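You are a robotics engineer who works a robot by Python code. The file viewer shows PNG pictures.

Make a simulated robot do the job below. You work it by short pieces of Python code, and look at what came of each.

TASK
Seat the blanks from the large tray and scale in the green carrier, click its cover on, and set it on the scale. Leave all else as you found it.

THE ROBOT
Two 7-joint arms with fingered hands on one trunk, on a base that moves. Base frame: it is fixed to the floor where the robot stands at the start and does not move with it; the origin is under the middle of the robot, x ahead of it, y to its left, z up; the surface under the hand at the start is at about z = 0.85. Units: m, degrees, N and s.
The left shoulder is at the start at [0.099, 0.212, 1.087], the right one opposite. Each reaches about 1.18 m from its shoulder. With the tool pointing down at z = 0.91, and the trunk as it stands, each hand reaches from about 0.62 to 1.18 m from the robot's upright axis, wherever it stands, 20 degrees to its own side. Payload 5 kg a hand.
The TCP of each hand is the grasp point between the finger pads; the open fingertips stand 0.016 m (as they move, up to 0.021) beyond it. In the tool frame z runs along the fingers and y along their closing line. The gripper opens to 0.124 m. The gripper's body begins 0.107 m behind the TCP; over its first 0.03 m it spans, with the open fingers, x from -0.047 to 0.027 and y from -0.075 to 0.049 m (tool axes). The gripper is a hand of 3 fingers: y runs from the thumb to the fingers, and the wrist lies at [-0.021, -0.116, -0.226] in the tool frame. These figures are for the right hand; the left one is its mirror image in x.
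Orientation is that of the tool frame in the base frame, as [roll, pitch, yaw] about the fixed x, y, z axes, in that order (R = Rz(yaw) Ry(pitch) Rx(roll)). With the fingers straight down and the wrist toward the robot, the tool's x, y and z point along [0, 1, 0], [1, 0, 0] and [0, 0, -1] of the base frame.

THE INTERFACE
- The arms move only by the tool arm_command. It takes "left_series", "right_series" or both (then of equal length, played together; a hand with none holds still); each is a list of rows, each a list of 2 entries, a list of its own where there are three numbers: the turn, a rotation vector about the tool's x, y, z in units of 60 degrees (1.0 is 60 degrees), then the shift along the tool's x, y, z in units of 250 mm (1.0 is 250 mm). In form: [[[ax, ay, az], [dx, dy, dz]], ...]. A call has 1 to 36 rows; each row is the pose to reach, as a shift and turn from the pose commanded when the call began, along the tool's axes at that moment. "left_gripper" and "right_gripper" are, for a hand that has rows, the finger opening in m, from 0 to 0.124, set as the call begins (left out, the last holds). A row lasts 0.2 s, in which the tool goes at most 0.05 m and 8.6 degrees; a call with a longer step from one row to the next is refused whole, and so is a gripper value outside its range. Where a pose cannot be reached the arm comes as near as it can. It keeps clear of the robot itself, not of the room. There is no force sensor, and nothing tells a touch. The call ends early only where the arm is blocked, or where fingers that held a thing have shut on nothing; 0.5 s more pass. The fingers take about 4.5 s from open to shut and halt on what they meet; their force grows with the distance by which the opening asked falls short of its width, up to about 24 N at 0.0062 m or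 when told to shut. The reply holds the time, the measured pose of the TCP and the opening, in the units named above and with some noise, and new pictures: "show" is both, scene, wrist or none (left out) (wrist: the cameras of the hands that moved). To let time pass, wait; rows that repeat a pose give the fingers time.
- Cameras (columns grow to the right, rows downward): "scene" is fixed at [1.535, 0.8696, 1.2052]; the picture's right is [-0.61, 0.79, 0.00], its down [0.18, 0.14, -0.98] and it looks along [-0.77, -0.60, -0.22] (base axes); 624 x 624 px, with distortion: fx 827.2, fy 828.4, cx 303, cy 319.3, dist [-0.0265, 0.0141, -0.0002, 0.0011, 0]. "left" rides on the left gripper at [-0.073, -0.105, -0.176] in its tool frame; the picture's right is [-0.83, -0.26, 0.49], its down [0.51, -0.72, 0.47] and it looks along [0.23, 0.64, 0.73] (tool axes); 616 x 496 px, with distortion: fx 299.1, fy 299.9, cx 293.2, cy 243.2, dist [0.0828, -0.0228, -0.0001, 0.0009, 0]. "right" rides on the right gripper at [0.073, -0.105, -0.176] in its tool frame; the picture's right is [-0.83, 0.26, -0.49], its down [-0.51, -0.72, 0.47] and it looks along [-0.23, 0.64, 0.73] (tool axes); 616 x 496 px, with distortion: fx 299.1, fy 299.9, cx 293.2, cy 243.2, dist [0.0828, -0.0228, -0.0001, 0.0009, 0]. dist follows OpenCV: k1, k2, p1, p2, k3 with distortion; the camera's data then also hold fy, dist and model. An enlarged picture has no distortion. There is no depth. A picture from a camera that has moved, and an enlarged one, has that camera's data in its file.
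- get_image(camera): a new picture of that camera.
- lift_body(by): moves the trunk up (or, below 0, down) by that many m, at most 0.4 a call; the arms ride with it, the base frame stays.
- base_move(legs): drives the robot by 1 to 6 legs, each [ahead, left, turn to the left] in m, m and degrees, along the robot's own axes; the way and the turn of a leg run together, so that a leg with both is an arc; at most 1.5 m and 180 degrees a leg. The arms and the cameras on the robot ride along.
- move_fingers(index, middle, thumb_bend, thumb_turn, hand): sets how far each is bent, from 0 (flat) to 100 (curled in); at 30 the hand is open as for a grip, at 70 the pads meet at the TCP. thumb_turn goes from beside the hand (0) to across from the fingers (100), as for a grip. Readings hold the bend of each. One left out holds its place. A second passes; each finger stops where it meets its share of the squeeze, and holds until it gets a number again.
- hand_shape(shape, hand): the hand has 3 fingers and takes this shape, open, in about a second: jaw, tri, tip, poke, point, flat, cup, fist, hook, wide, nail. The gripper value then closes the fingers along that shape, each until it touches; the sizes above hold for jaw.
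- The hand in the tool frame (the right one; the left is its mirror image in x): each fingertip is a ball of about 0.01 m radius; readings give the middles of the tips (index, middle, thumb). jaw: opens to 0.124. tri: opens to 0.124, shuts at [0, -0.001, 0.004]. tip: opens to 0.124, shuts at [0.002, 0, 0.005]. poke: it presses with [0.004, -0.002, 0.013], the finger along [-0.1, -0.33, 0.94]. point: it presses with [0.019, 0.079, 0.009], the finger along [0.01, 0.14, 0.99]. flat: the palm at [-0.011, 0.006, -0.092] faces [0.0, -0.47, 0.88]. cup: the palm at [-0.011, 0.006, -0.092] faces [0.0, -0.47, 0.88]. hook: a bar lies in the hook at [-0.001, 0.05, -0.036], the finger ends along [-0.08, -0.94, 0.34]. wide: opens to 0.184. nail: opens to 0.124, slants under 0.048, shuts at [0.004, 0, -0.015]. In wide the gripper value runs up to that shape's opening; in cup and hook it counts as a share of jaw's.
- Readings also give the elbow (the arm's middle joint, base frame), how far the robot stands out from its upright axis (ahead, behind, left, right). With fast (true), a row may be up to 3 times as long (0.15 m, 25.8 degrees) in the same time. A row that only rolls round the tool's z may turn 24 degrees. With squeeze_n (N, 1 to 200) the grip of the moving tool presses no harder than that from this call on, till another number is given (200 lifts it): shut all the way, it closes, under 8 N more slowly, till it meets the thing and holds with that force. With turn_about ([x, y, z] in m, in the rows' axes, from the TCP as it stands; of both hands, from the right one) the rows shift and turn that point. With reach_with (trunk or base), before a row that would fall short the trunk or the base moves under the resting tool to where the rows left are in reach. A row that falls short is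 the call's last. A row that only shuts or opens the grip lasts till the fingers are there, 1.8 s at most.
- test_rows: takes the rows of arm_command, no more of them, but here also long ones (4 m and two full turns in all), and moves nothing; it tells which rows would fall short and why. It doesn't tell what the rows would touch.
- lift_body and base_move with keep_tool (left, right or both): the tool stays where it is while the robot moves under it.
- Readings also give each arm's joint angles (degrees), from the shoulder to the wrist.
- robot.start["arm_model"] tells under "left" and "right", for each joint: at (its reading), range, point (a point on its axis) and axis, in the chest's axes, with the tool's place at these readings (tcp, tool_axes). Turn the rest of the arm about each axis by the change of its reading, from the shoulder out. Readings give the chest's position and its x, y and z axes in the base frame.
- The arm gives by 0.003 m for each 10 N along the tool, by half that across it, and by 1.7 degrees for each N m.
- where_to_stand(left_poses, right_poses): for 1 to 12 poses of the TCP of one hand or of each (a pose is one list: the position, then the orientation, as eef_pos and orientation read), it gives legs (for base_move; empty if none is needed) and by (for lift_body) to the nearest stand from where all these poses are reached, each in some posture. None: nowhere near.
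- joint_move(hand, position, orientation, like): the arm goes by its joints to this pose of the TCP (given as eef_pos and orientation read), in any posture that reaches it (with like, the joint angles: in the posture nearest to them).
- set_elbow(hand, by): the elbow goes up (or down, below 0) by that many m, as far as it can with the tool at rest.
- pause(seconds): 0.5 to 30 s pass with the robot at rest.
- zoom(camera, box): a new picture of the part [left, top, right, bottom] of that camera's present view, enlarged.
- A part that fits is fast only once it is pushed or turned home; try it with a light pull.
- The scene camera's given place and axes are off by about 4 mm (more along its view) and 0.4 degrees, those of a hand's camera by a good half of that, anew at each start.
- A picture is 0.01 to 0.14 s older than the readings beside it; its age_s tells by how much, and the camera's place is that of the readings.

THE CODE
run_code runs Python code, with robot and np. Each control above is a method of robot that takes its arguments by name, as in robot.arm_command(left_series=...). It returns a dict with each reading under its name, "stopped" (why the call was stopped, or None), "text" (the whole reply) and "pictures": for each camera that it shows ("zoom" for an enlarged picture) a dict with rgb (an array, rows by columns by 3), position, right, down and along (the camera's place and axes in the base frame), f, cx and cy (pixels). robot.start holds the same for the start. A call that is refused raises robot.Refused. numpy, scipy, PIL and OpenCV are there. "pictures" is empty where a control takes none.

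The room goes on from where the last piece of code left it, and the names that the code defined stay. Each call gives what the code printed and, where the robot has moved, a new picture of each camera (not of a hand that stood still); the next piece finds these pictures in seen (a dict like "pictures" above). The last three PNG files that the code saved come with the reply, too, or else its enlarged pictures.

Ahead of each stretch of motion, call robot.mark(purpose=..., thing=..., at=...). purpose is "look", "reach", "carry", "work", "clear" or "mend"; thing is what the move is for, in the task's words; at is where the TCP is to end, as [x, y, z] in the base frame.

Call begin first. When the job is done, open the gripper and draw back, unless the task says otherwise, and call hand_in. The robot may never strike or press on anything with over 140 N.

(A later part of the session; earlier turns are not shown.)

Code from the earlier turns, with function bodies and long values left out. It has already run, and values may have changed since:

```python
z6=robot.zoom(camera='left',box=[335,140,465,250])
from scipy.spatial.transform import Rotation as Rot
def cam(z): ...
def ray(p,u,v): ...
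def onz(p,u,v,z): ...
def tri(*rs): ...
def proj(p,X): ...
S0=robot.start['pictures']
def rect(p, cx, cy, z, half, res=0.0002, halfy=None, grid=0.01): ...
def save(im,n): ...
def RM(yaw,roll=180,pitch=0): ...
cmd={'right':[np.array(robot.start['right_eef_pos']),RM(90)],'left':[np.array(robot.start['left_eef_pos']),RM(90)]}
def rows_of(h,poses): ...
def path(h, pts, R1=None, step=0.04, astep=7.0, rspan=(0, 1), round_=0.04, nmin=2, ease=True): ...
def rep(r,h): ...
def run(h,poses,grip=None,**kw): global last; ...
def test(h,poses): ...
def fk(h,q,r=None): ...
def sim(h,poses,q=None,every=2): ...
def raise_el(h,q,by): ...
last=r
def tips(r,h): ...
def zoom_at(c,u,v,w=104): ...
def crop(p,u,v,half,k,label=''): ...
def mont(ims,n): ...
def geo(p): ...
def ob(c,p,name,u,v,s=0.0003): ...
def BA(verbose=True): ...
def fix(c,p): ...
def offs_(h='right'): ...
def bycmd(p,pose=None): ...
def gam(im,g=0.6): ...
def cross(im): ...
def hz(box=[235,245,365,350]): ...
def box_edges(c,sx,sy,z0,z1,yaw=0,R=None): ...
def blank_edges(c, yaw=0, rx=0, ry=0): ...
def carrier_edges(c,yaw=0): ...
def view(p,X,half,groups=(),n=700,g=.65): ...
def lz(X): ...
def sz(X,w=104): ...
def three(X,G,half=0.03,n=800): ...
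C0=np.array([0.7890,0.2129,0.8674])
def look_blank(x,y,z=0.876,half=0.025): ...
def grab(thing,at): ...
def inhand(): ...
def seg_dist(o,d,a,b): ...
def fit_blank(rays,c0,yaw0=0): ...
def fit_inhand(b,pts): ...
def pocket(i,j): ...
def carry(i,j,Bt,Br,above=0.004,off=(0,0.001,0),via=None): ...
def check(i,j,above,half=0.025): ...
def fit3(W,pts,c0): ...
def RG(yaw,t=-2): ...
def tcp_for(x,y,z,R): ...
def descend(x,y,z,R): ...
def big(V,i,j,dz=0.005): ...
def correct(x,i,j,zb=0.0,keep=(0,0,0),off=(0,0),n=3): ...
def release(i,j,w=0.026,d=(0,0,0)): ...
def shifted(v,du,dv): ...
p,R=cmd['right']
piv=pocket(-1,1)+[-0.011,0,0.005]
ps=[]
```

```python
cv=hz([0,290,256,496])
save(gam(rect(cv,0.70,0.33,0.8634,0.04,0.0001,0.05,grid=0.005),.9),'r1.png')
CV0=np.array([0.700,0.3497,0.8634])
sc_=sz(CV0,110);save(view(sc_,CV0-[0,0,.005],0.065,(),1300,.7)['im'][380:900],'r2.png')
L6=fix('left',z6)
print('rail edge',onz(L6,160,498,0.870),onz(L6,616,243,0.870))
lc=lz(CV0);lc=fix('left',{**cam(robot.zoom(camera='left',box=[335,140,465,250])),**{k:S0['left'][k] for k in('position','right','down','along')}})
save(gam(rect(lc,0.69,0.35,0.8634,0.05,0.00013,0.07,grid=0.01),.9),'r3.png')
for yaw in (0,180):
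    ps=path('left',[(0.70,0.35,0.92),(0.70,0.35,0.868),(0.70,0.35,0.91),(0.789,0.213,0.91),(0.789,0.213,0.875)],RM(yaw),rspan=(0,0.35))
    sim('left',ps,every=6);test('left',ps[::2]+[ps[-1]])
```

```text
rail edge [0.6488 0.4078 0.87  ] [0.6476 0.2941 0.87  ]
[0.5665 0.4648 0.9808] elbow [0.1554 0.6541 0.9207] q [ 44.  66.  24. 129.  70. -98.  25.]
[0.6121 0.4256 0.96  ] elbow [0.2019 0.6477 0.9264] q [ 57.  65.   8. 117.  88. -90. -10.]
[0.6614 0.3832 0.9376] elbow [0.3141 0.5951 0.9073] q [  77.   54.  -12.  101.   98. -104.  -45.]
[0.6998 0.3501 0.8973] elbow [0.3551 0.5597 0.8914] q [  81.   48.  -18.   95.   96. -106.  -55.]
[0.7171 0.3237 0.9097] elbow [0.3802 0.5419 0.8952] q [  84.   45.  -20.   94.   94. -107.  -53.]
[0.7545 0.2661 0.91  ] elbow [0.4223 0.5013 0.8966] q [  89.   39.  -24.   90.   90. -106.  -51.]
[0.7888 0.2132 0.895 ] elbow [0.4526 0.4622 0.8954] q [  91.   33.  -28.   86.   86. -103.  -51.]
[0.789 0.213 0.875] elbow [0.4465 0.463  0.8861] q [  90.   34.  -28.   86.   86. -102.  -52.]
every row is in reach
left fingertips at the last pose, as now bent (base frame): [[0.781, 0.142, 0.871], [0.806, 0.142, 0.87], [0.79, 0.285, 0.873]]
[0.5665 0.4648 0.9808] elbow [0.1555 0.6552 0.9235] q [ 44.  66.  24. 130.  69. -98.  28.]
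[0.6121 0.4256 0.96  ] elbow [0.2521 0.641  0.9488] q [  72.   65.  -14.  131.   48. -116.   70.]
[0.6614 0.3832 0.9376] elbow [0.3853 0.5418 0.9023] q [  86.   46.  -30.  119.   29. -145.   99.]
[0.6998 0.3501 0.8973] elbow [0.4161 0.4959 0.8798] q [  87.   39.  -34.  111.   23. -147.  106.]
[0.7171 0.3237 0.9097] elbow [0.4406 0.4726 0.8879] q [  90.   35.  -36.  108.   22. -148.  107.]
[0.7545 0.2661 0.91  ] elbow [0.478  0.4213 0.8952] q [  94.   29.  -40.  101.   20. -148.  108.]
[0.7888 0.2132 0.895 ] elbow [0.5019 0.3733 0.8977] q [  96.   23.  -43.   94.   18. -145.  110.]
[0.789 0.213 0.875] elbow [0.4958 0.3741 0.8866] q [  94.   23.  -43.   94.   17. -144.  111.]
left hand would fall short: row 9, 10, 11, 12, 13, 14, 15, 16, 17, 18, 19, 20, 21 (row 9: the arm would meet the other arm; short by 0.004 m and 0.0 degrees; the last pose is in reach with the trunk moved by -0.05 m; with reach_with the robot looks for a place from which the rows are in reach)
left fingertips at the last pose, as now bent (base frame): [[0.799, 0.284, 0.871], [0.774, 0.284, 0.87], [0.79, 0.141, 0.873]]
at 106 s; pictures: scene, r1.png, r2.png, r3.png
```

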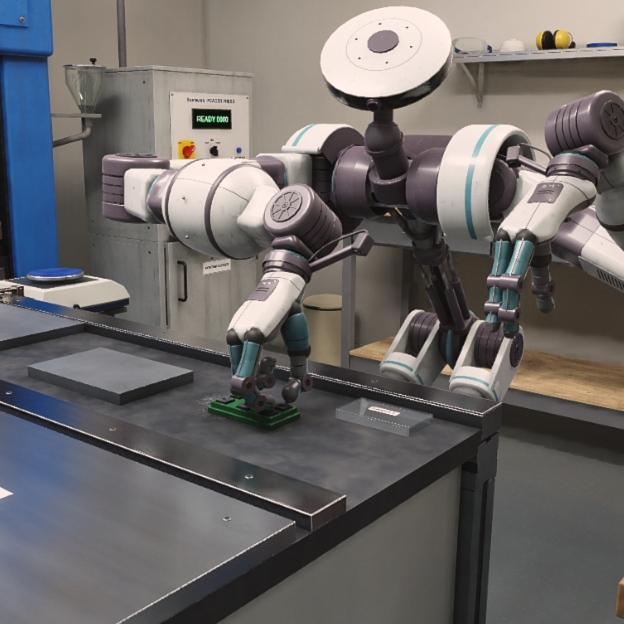

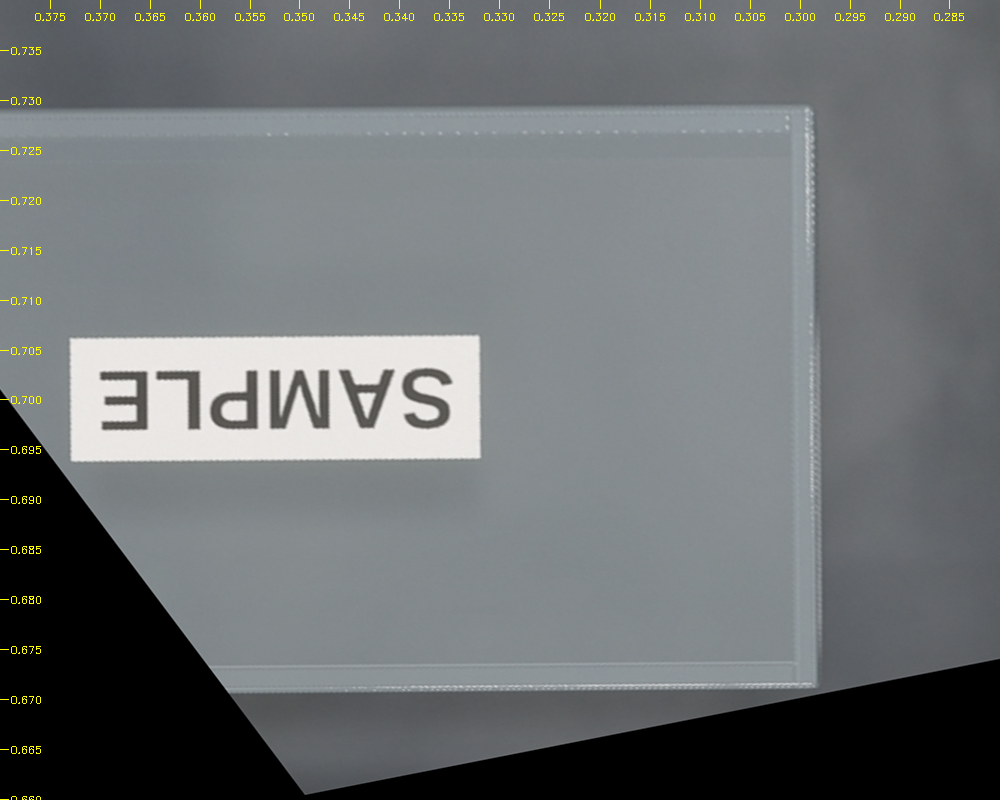

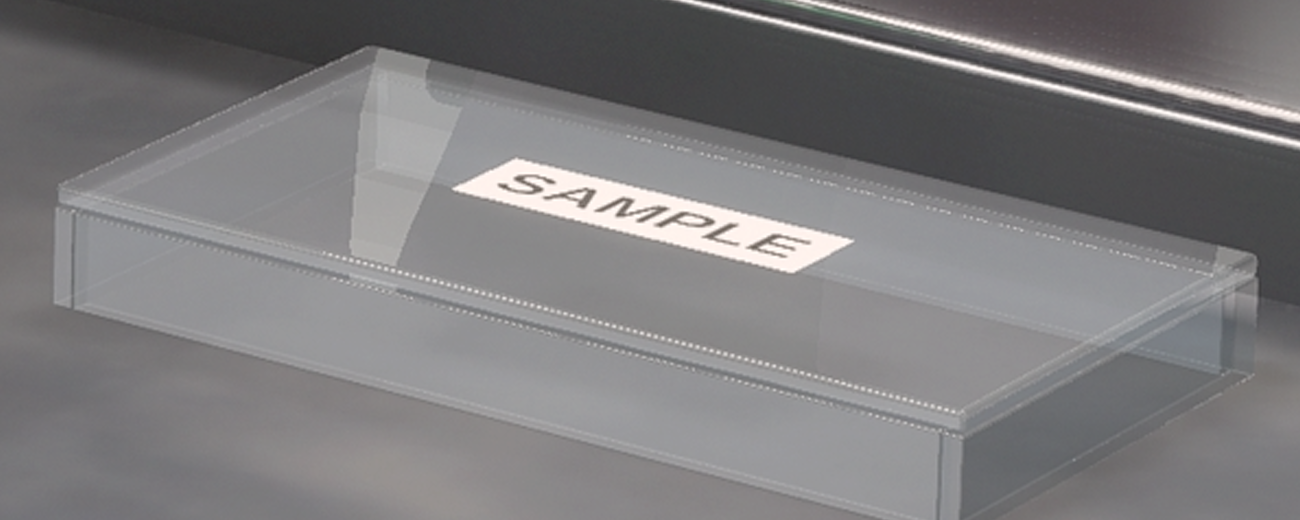

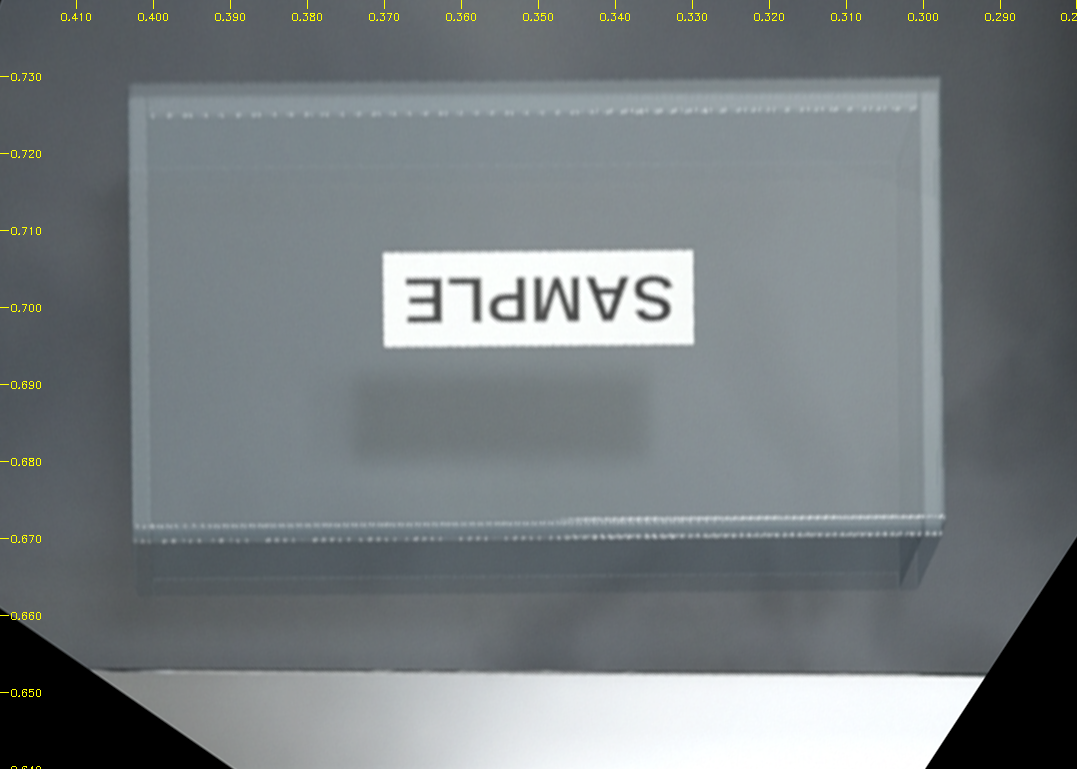

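```python
ps=path('left',[(0.70,0.35,0.92),(0.70,0.35,0.868),(0.70,0.35,0.91),(0.789,0.213,0.91),(0.789,0.213,0.875)],RM(0),rspan=(0,0.35))
for by in (0.0,0.08,0.14):
    q=raise_el('left',last['left_joint angles'],by);print(by,q)
    q=sim('left',ps,q,every=17);print(fk('left',q)[2][3:6])
print(fk('right',last['right_joint angles'])[2])
```

```text
0.0 [ 43.8  65.8  24.5 129.1  69.5 -98.2  26.6]
[0.5665 0.4648 0.9808] elbow [0.1554 0.6541 0.9207] q [ 44.  66.  24. 129.  70. -98.  25.]
[0.6974 0.3522 0.9082] elbow [0.3567 0.5612 0.8959] q [  82.   48.  -18.   95.   96. -107.  -54.]
[0.7794 0.2277 0.908 ] elbow [0.4474 0.4727 0.8995] q [  91.   35.  -27.   87.   88. -104.  -51.]
[0.789 0.213 0.875] elbow [0.4465 0.463  0.8861] q [  90.   34.  -28.   86.   86. -102.  -52.]
[[0.4465 0.463  0.8861]
 [0.5782 0.4342 0.9419]
 [0.8104 0.3288 1.1005]]
0.08 [ 25.1378  76.4063  35.3592 129.1006  74.7177 -85.8751  30.5714]
[0.5665 0.4648 0.9808] elbow [0.1089 0.6821 1.0018] q [ 25.  76.  35. 129.  75. -85.  29.]
[0.6974 0.3522 0.9082] elbow [0.3157 0.6128 1.2472] q [-14. 121.  38.  95. 147. -62. -81.]
[0.7794 0.2277 0.908 ] elbow [0.4194 0.526  1.266 ] q [-23. 136.  45.  87. 153. -57. -78.]
[0.789 0.213 0.875] elbow [0.4373 0.5142 1.2515] q [-26. 138.  45.  86. 153. -54. -79.]
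[[0.4373 0.5142 1.2515]
 [0.5714 0.4721 1.2124]
 [0.8104 0.3288 1.1005]]
0.14 [ -8.6681  81.9569  63.9642 129.102   77.8493 -77.3281  32.6776]
[0.5665 0.4648 0.9808] elbow [0.0838 0.6906 1.0626] q [ -9.  82.  64. 129.  78. -77.  31.]
[0.6974 0.3522 0.9082] elbow [0.3109 0.633  1.1858] q [-28. 115.  59.  95. 136. -68. -73.]
[0.7794 0.2277 0.908 ] elbow [0.4173 0.5527 1.2076] q [-33. 131.  61.  87. 140. -62. -69.]
[0.789 0.213 0.875] elbow [0.4331 0.5411 1.1949] q [-36. 133.  61.  86. 140. -59. -70.]
[[0.4331 0.5411 1.1949]
 [0.5682 0.492  1.1705]
 [0.8104 0.3288 1.1005]]
[[ 0.0971 -0.1273  1.0989]
 [ 0.0971 -0.211   1.0989]
 [ 0.2391 -0.2315  1.1011]
 [ 0.5756 -0.2438  1.1043]
 [ 0.6281 -0.1079  1.0974]
 [ 0.6639  0.1898  1.0816]
 [ 0.6977  0.1962  1.0388]]
at 106 s; pictures: none, as the robot has not moved
```

```python
LF=fix('left',S0['left']);SF=fix('scene',S0['scene'])
save(rect(LF,0.6,0.7,0.80,0.5,0.0012,0.6,grid=0.1),'r1.png')
zz=fix('scene',robot.zoom(camera='scene',box=[500,500,624,624]));save(zz['rgb'],'r2.png')
for z in (0.7,0.75,0.8,0.85,0.9): print(z,onz(LF,222,380,z),onz(LF,228,495,z),'scene',onz(SF,619,582,z))
zz=robot.zoom(camera='left',box=[130,270,410,496]);save(cam(zz)['rgb'],'r3.png')
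```

```text
0.7 [0.6728 0.756  0.7   ] [0.5157 0.7637 0.7   ] scene [0.6332 0.6305 0.7   ]
0.75 [0.6494 0.7161 0.75  ] [0.5096 0.723  0.75  ] scene [0.7214 0.6538 0.75  ]
0.8 [0.6261 0.6762 0.8   ] [0.5035 0.6822 0.8   ] scene [0.8095 0.677  0.8   ]
0.85 [0.6027 0.6364 0.85  ] [0.4974 0.6415 0.85  ] scene [0.8977 0.7003 0.85  ]
0.9 [0.5793 0.5965 0.9   ] [0.4912 0.6008 0.9   ] scene [0.9858 0.7235 0.9   ]
at 106 s; pictures: r1.png, r2.png, r3.png
```

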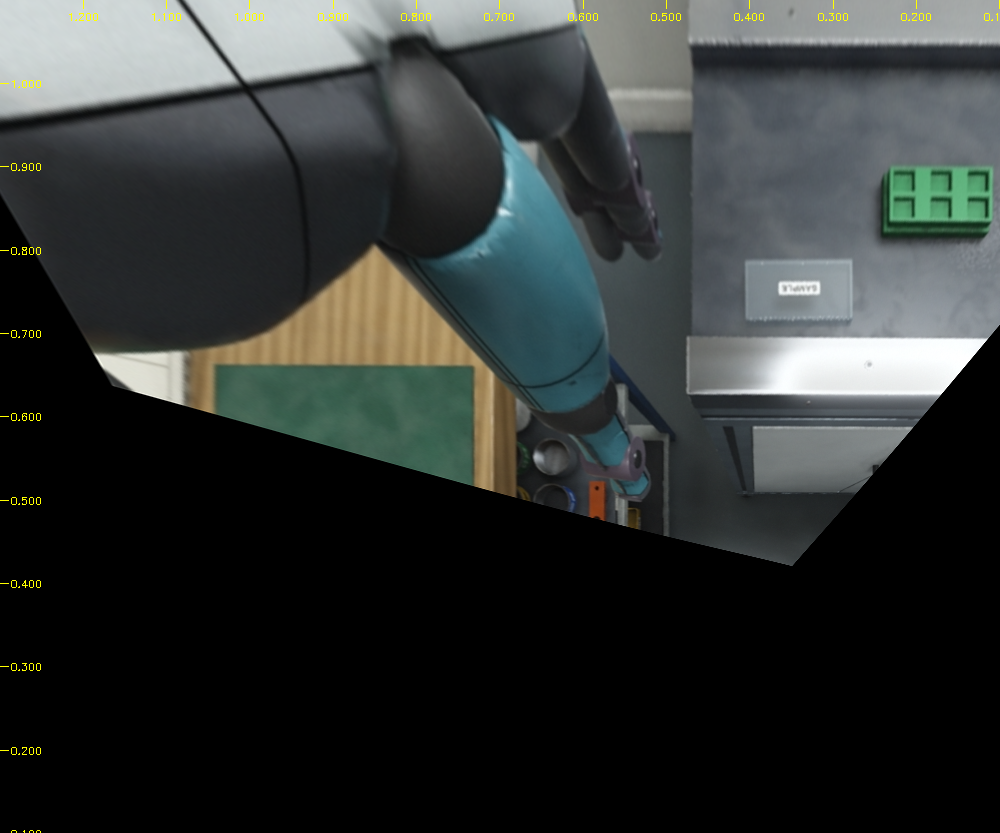

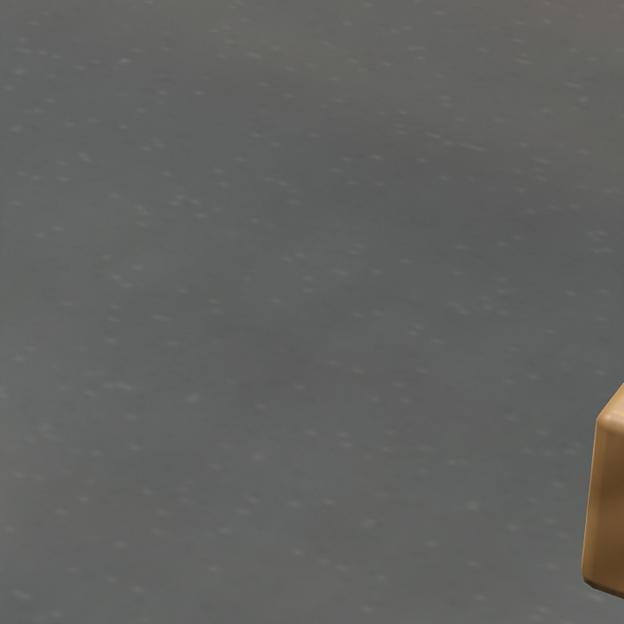

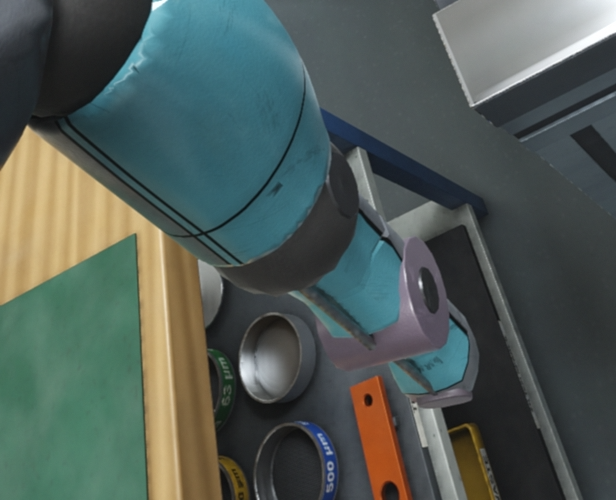

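```python
pL=S0['left'];MPL=RM(90).inv().apply(pL['position']-cmd['left'][0]);MAL=RM(90).inv().apply(np.stack([pL['right'],pL['down'],pL['along']])).T
def bycmdL(p,pose=None):
    cp,cR=pose or cmd['left'];p=dict(cam(p));p['position']=cp+cR.apply(MPL);p['right'],p['down'],p['along']=(cR.as_matrix()@MAL).T;return p
def zoomX(c,X,w=104):
    if c=='scene': return sz(X,w)
    B=bycmd if c=='right' else bycmdL
    return fix(c,B(zoom_at(c,*proj(B(S0[c]),X)[0],w)))
def run2(pl,pr,**kw):
    global last
    n=max(len(pl),len(pr));pl=pl+[pl[-1]]*(n-len(pl));pr=pr+[pr[-1]]*(n-len(pr))
    r=robot.arm_command(left_series=rows_of('left',pl),right_series=rows_of('right',pr),**kw);last=r
    for h,ps in(('left',pl),('right',pr)):
        if r['stopped'] is None: cmd[h]=[np.array(ps[-1][0],float),ps[-1][1]]
        else: print(r['text']);cmd[h]=[np.array(r[h+'_eef_pos']),Rot.from_euler('xyz',r[h+'_orientation'],degrees=True)]
        rep(r,h)
    return r
CV0=np.array([0.7008,0.3500,0.8634])
tl=np.array([CV0[0]-0.002,CV0[1],0.895])
pl=path('left',[tl+[-0.01,0.01,0.035],tl],RM(0.5),step=0.025,astep=8,rspan=(0,0.97),round_=0.04)
p=cmd['right'][0]
pr=path('right',[p+[0,0,0.045],(0.72,0.04,0.92)],RM(90),step=0.035,rspan=(0.08,1))
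print(len(pl),len(pr))
n=len(pl);t_=robot.test_rows(left_series=rows_of('left',pl),right_series=rows_of('right',pr+[pr[-1]]*(n-len(pr))));print(t_['text'])
if 'every row' in t_['text']:
    robot.mark(purpose='reach',thing='cover of the green carrier',at=[float(tl[0]),float(tl[1]),0.868])
    run2(pl,pr)
    r=robot.set_elbow(hand='left',by=0.07);last=r;rep(r,'left')
    lc=zoomX('left',CV0,230);save(cross(gam(rect(lc,CV0[0],CV0[1],CV0[2],0.05,0.00015,0.08,grid=0.01),.8)),'r1.png')
    sc_=sz(CV0+[0,0,.01],170);save(view(sc_,CV0+[0,0,.01],0.09,(),1100,.7)['im'],'r2.png')
    rc=zoomX('right',C0,130);save(view(rc,C0,0.06,[(carrier_edges(C0)[:4],(255,255,0))],900,.8)['im'],'r3.png')
```

```text
15 10
every row is in reach
left fingertips at the last pose, as now bent (base frame): [[0.691, 0.279, 0.891], [0.716, 0.279, 0.89], [0.699, 0.422, 0.893]]
right fingertips at the last pose, as now bent (base frame): [[0.741, 0.044, 0.934], [0.716, 0.027, 0.977], [0.7, 0.042, 0.937]]
t 109.3 stopped None | pos [0.6983, 0.3495, 0.893] cmd [0.6988 0.35   0.895 ] ori [180.0, 0.0, 0.4] w 0.1235
  tips [[-0.0089, 0.0714, 0.0042], [0.0161, 0.0715, 0.0054], [0.0004, -0.073, 0.0023]] bend [30.0, 30.0, 30.0, 97.0] 
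  q [83.9, 53.0, -25.6, 95.3, 100.4, -100.4, -55.4] elbow [0.3413, 0.5834, 0.9191] chest [0.0806, 0.0006, 1.11] base [-0.0018, 0.0024, -0.0]
t 109.3 stopped None | pos [0.7209, 0.039, 0.9192] cmd [0.72 0.04 0.92] ori [179.8, 0.2, 89.8] w 0.0206
  tips [[0.0046, 0.0203, -0.014], [-0.0118, -0.005, -0.0568], [0.0025, -0.0218, -0.0169]] bend [72.0, 93.0, 50.0, 100.0] 
  q [134.3, 29.8, -93.6, 114.4, -120.0, 84.7, -93.1] elbow [0.526, -0.4173, 1.1599] chest [0.0806, 0.0006, 1.11] base [-0.0018, 0.0024, -0.0]
t 110.4 stopped None | pos [0.6984, 0.3492, 0.8929] cmd [0.6988 0.35   0.895 ] ori [-179.9, 0.0, 0.4] w 0.1237
  tips [[-0.0089, 0.0714, 0.0042], [0.0161, 0.0715, 0.0054], [0.0004, -0.073, 0.0023]] bend [30.0, 30.0, 30.0, 97.0] 
  q [93.3, 60.7, -42.7, 95.3, 108.4, -90.7, -57.9] elbow [0.3252, 0.6147, 0.9817] chest [0.0805, 0.0006, 1.1099] base [-0.0018, 0.0024, -0.0]
at 110 s; pictures: scene, right, left, r1.png, r2.png, r3.png
```

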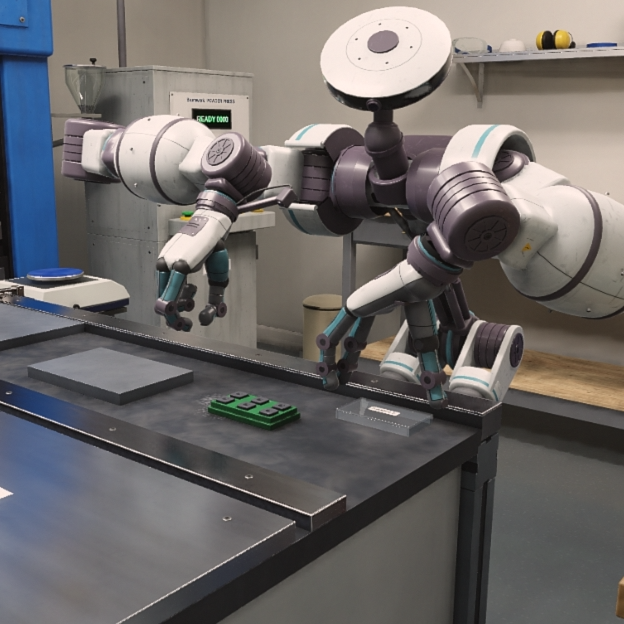

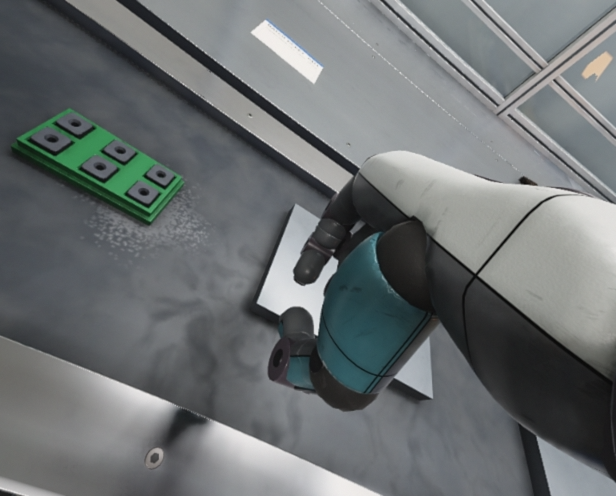

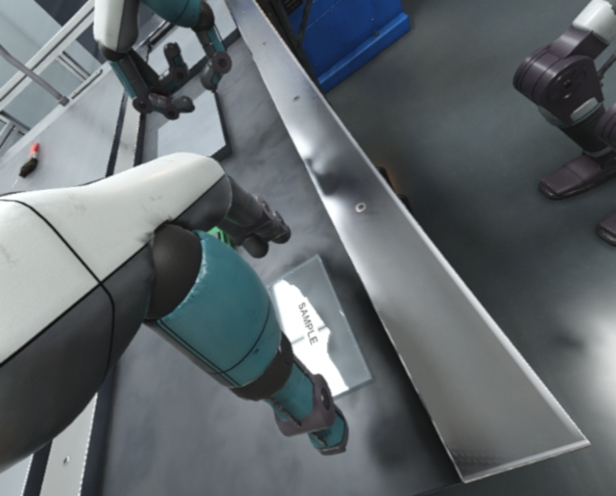

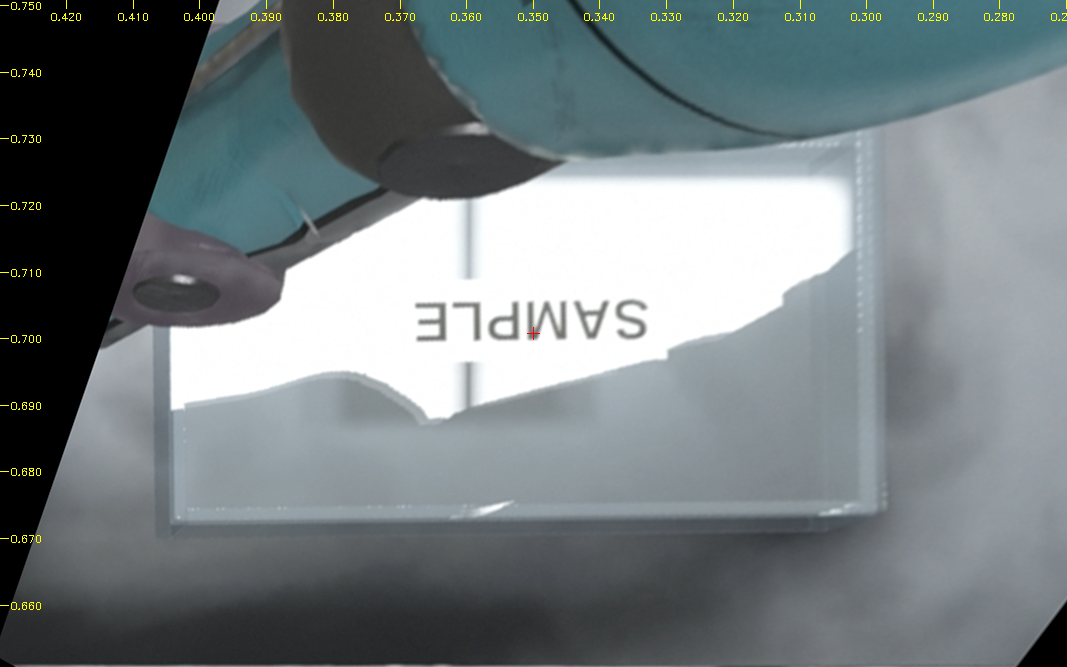

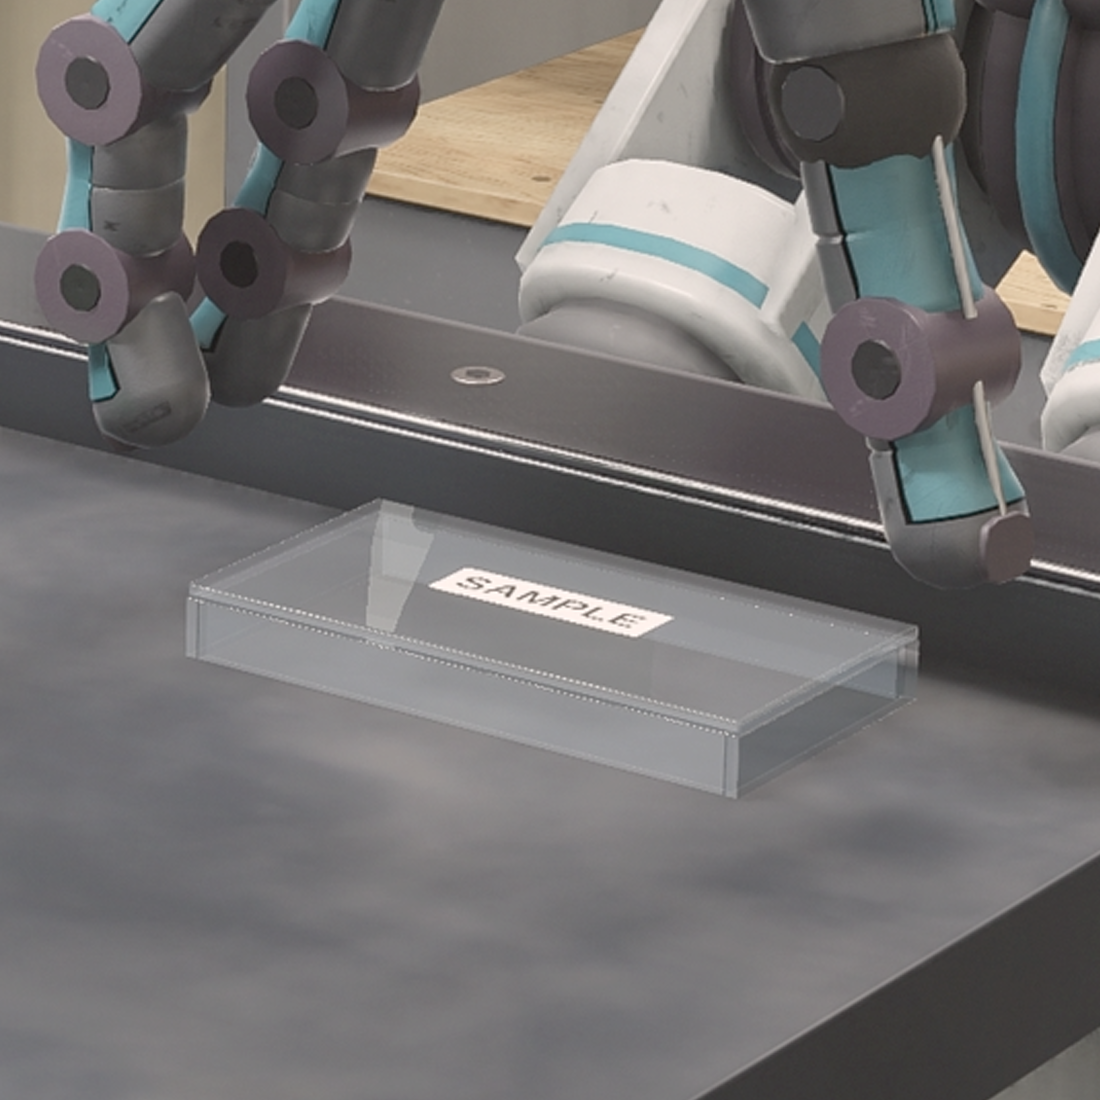

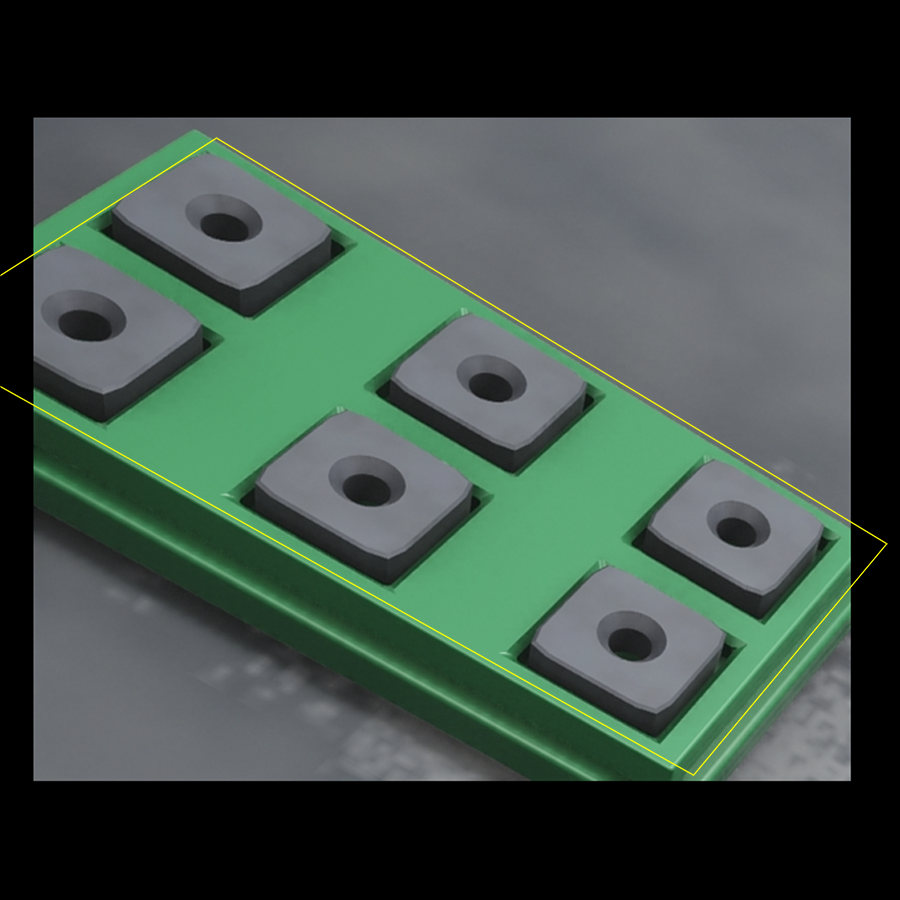

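```python
q=view(sc_,CV0+[0,0,.01],0.09,(),1100,.7)
TLn=tips(last,'left')
for nm,Pn,uv in (('index',TLn[0],(245,406)),('middle',TLn[1],(150,447)),('thumb',TLn[2],(955,588))):
    o,d=ray(q,*uv);print(nm,Pn,o+d*((Pn-o)@d))
print('cover bottom corners')
for Pn,uv in (((0.7292,0.4029,0.852),(738,797)),((0.7301,0.2976,0.852),(186,656)),((0.6717,0.4024,0.852),(917,698))):
    o,d=ray(q,*uv);print(o+d*((np.array(Pn)-o)[:2]@d[:2])/(d[:2]@d[:2]))
```

```text
index [0.69   0.2777 0.8886] [0.6901 0.2814 0.8818]
middle [0.715  0.2778 0.8874] [0.716  0.2801 0.8808]
thumb [0.6983 0.4222 0.8907] [0.7003 0.4241 0.8829]
cover bottom corners
[0.729  0.4032 0.8519]
[0.7299 0.2979 0.8516]
[0.6716 0.4027 0.8514]
at 110 s; pictures: none, as the robot has not moved
```

```python
p,R=cmd['left']
r=run('left',path('left',[p+[0.001,-0.0012,-0.026]],R,step=0.01),grip=0.116)
def showc(X,G=(),half=0.09,name='r2.png',crop=None,w=None):
    X=np.array(X);d=(X-S0['scene']['position'])@S0['scene']['along']
    q=view(sz(X,w or max(104,int(2*half/d*827)+4)),X,half,G,1100,.7);save(q['im'] if crop is None else q['im'][crop[0]:crop[1]],name);return q
q=showc(CV0+[0,0,.01])
lc=zoomX('left',CV0,260);save(cross(gam(rect(lc,CV0[0],CV0[1],CV0[2]+.003,0.05,0.00015,0.08,grid=0.01),.8)),'r1.png')
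```

```text
t 111.5 stopped None | pos [0.6999, 0.3494, 0.8676] cmd [0.6998 0.3488 0.869 ] ori [180.0, 0.0, 0.5] w 0.1161
  tips [[-0.0084, 0.0678, 0.0045], [0.0164, 0.0683, 0.0048], [0.0006, -0.0694, 0.0038]] bend [32.0, 33.0, 33.0, 97.0] 
  q [92.0, 61.1, -44.2, 95.3, 108.1, -88.4, -59.4] elbow [0.3221, 0.6197, 0.9746] chest [0.08, 0.0, 1.1073] base [-0.0018, 0.0024, -0.0]
at 112 s; pictures: scene, left, r2.png, r1.png
```

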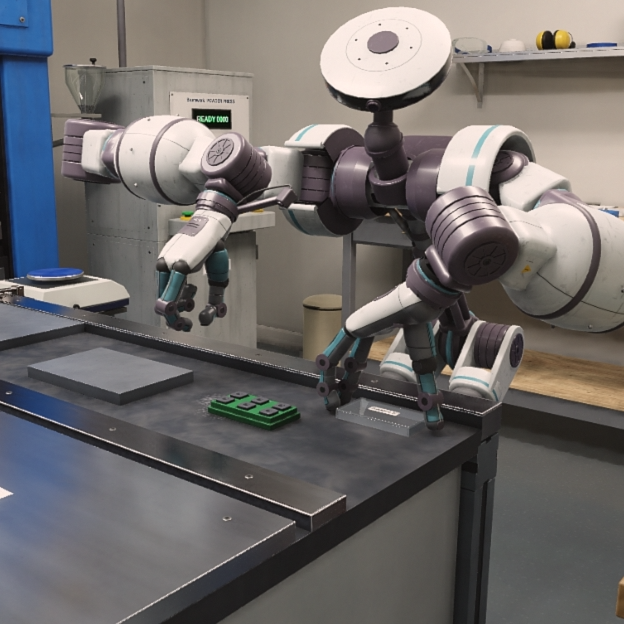

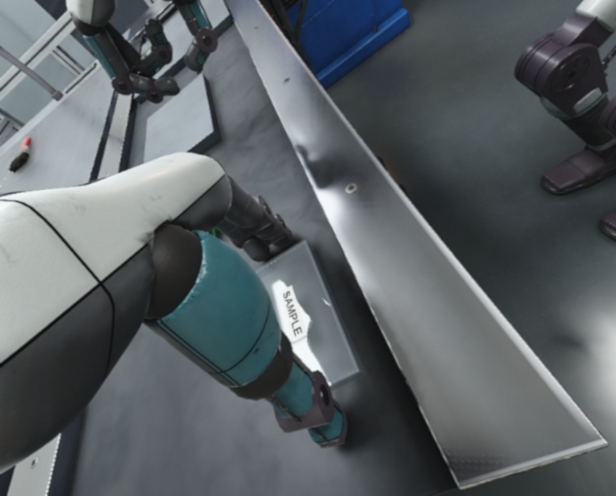

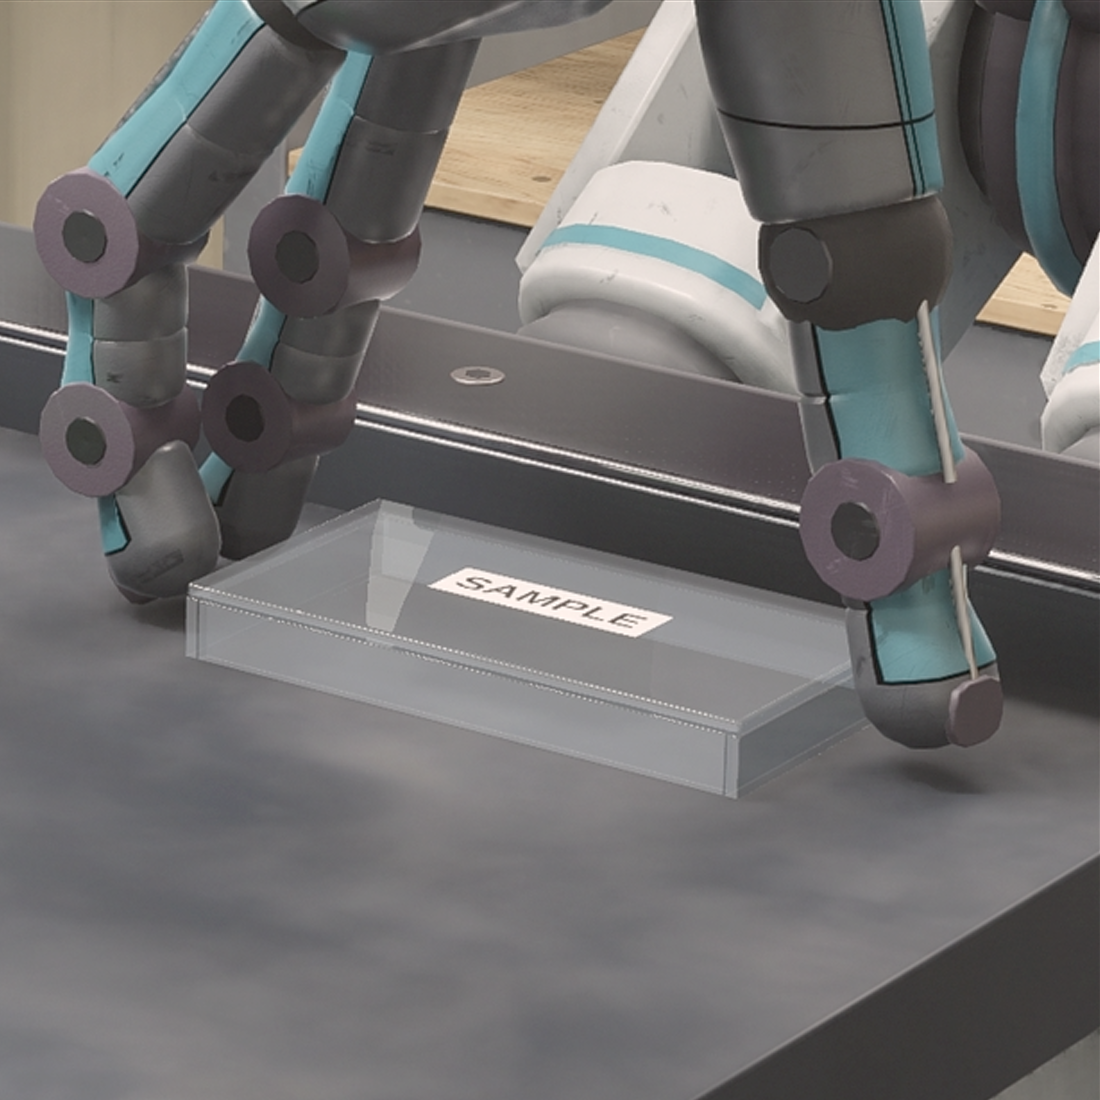

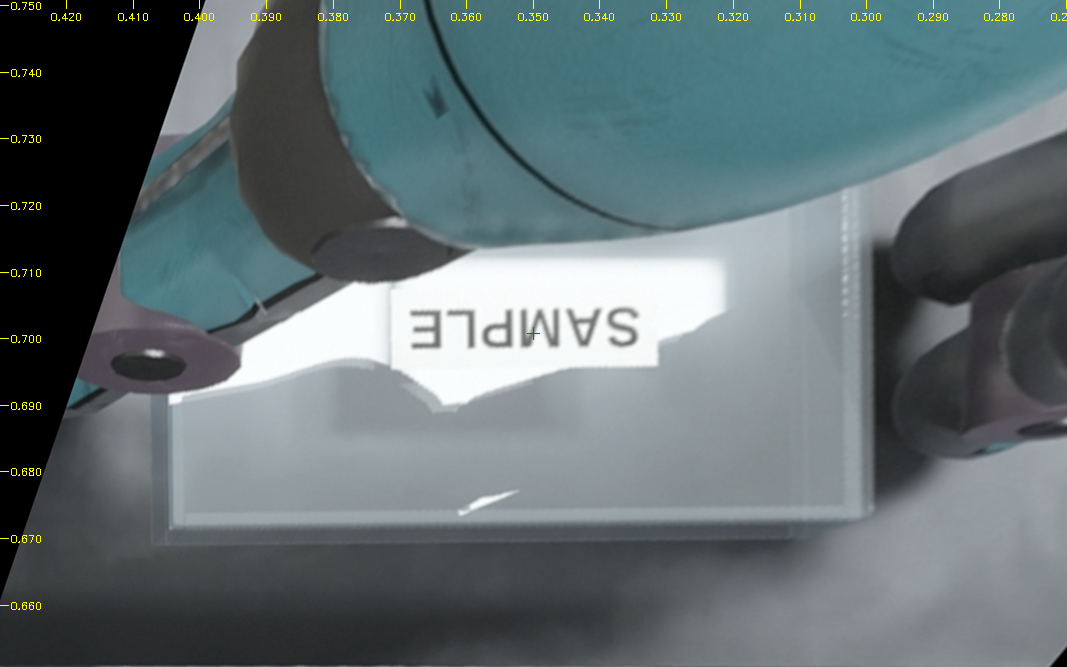

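```python
p,R=cmd['left']
r=run('left',[(p+[0.0003,0.0015,-0.0016],R)])
r=run('left',[tuple(cmd['left'])],grip=0.0,squeeze_n=12)
q=showc(CV0+[0,0,.01])
lc=zoomX('left',CV0,260);save(cross(gam(rect(lc,CV0[0],CV0[1],CV0[2]+.003,0.05,0.00015,0.08,grid=0.01),.8)),'r1.png')
```

```text
t 112.1 stopped None | pos [0.7015, 0.3509, 0.8654] cmd [0.7001 0.3503 0.8674] ori [180.0, 0.0, 0.5] w 0.1161
  tips [[-0.0084, 0.0678, 0.0045], [0.0164, 0.0683, 0.0048], [0.0006, -0.0694, 0.0038]] bend [32.0, 33.0, 33.0, 97.0] 
  q [91.9, 61.2, -44.1, 95.1, 108.1, -88.4, -59.7] elbow [0.3196, 0.6207, 0.9808] chest [0.08, 0.0, 1.1073] base [-0.0018, 0.0024, -0.0]
t 113.6 stopped None | pos [0.7016, 0.3507, 0.8654] cmd [0.7001 0.3503 0.8674] ori [180.0, 0.0, 0.5] w 0.101
  tips [[-0.0074, 0.0615, 0.0052], [0.0154, 0.0608, 0.0043], [0.0006, -0.0606, 0.004]] bend [37.0, 37.0, 39.0, 98.0] 
  q [91.9, 61.2, -44.1, 95.1, 108.1, -88.4, -59.7] elbow [0.3196, 0.6207, 0.9808] chest [0.0801, -0.0001, 1.1072] base [-0.0018, 0.0024, -0.0]
at 114 s; pictures: scene, left, r2.png, r1.png
```

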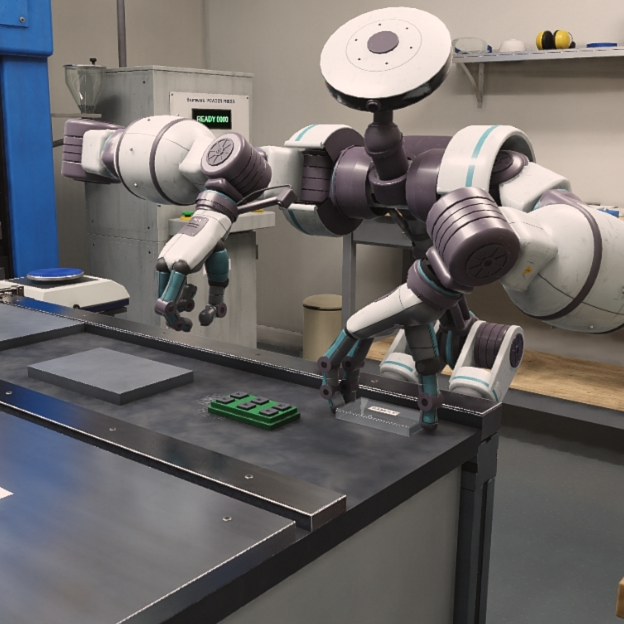

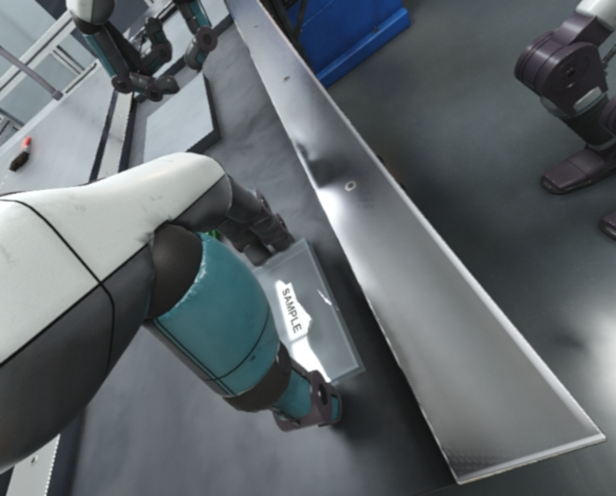

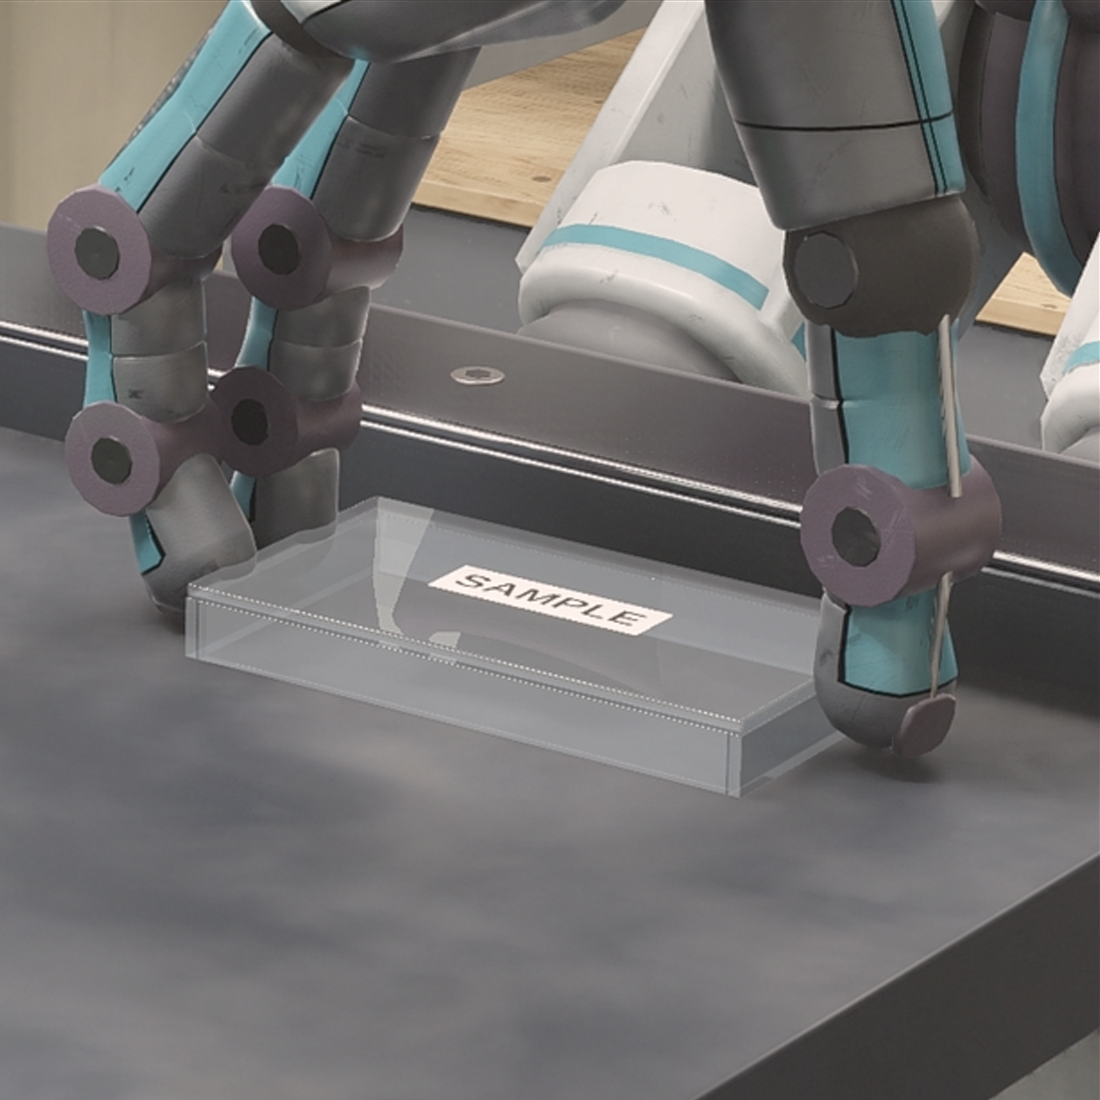

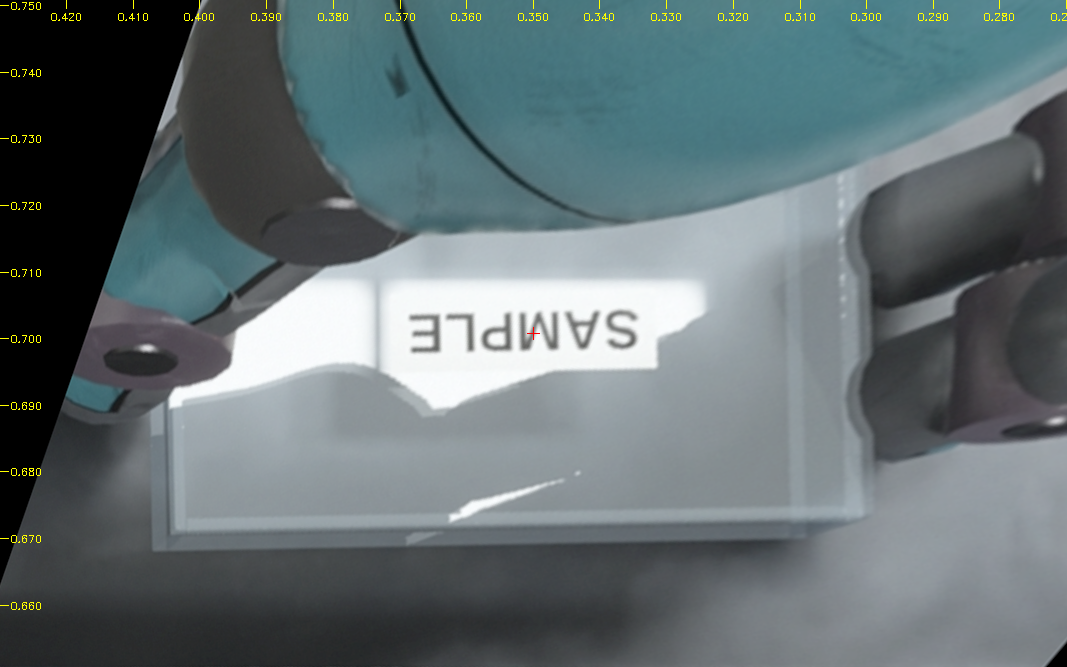

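```python
p,R=cmd['left'];GP=(p.copy(),R)
tgt=p+[0.0882,-0.1372,0.0225]
robot.mark(purpose='carry',thing='cover onto the green carrier',at=list(map(float,p+[0.0882,-0.1372,0.009])))
r=run('left',path('left',[p+[0,0,0.04],tgt+[0,0,0.02],tgt+[0,0,0.002]],RM(-0.3),step=0.022,round_=0.025)+[(tgt,RM(-0.3))])
def cover_edges(c,e=(0,0,0)):  # c = centre of the top
    R=Rot.from_euler('xyz',e,degrees=True)
    return box_edges(c,.0575,.1053,-.012,0,R=R)+box_edges(c,.0123,.0403,0,0,R=R)
def cviews(zt,G=None,half=0.07):
    X=np.array([C0[0],C0[1],(zt+0.855)/2])
    G=[(cover_edges([C0[0],C0[1],zt]),(255,0,0))] if G is None else G
    V=[view(zoomX(c,X,w),X,h,G,1300,.7) for c,w,h in (('left',240,0.085),('scene',116,0.068),('right',200,0.09))]
    for i,(v,cr) in enumerate(zip(V,((0,1300),(330,970),(200,1100)))): save(v['im'],'r%d.png'%(i+1))
    return V
V=cviews(0.886,G=[])
```

```text
t 116.6 stopped None | pos [0.7888, 0.2136, 0.8901] cmd [0.7883 0.2131 0.8899] ori [179.9, -0.1, -0.1] w 0.1004
  tips [[-0.0086, 0.061, 0.0043], [0.0154, 0.0608, 0.0043], [0.0006, -0.0606, 0.004]] bend [37.0, 37.0, 39.0, 98.0] 
  q [101.2, 43.6, -48.9, 86.0, 100.2, -89.4, -52.2] elbow [0.4388, 0.5211, 0.9679] chest [0.08, -0.0001, 1.1076] base [-0.0018, 0.0024, -0.0]
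at 117 s; pictures: scene, left, r1.png, r2.png, r3.png
```

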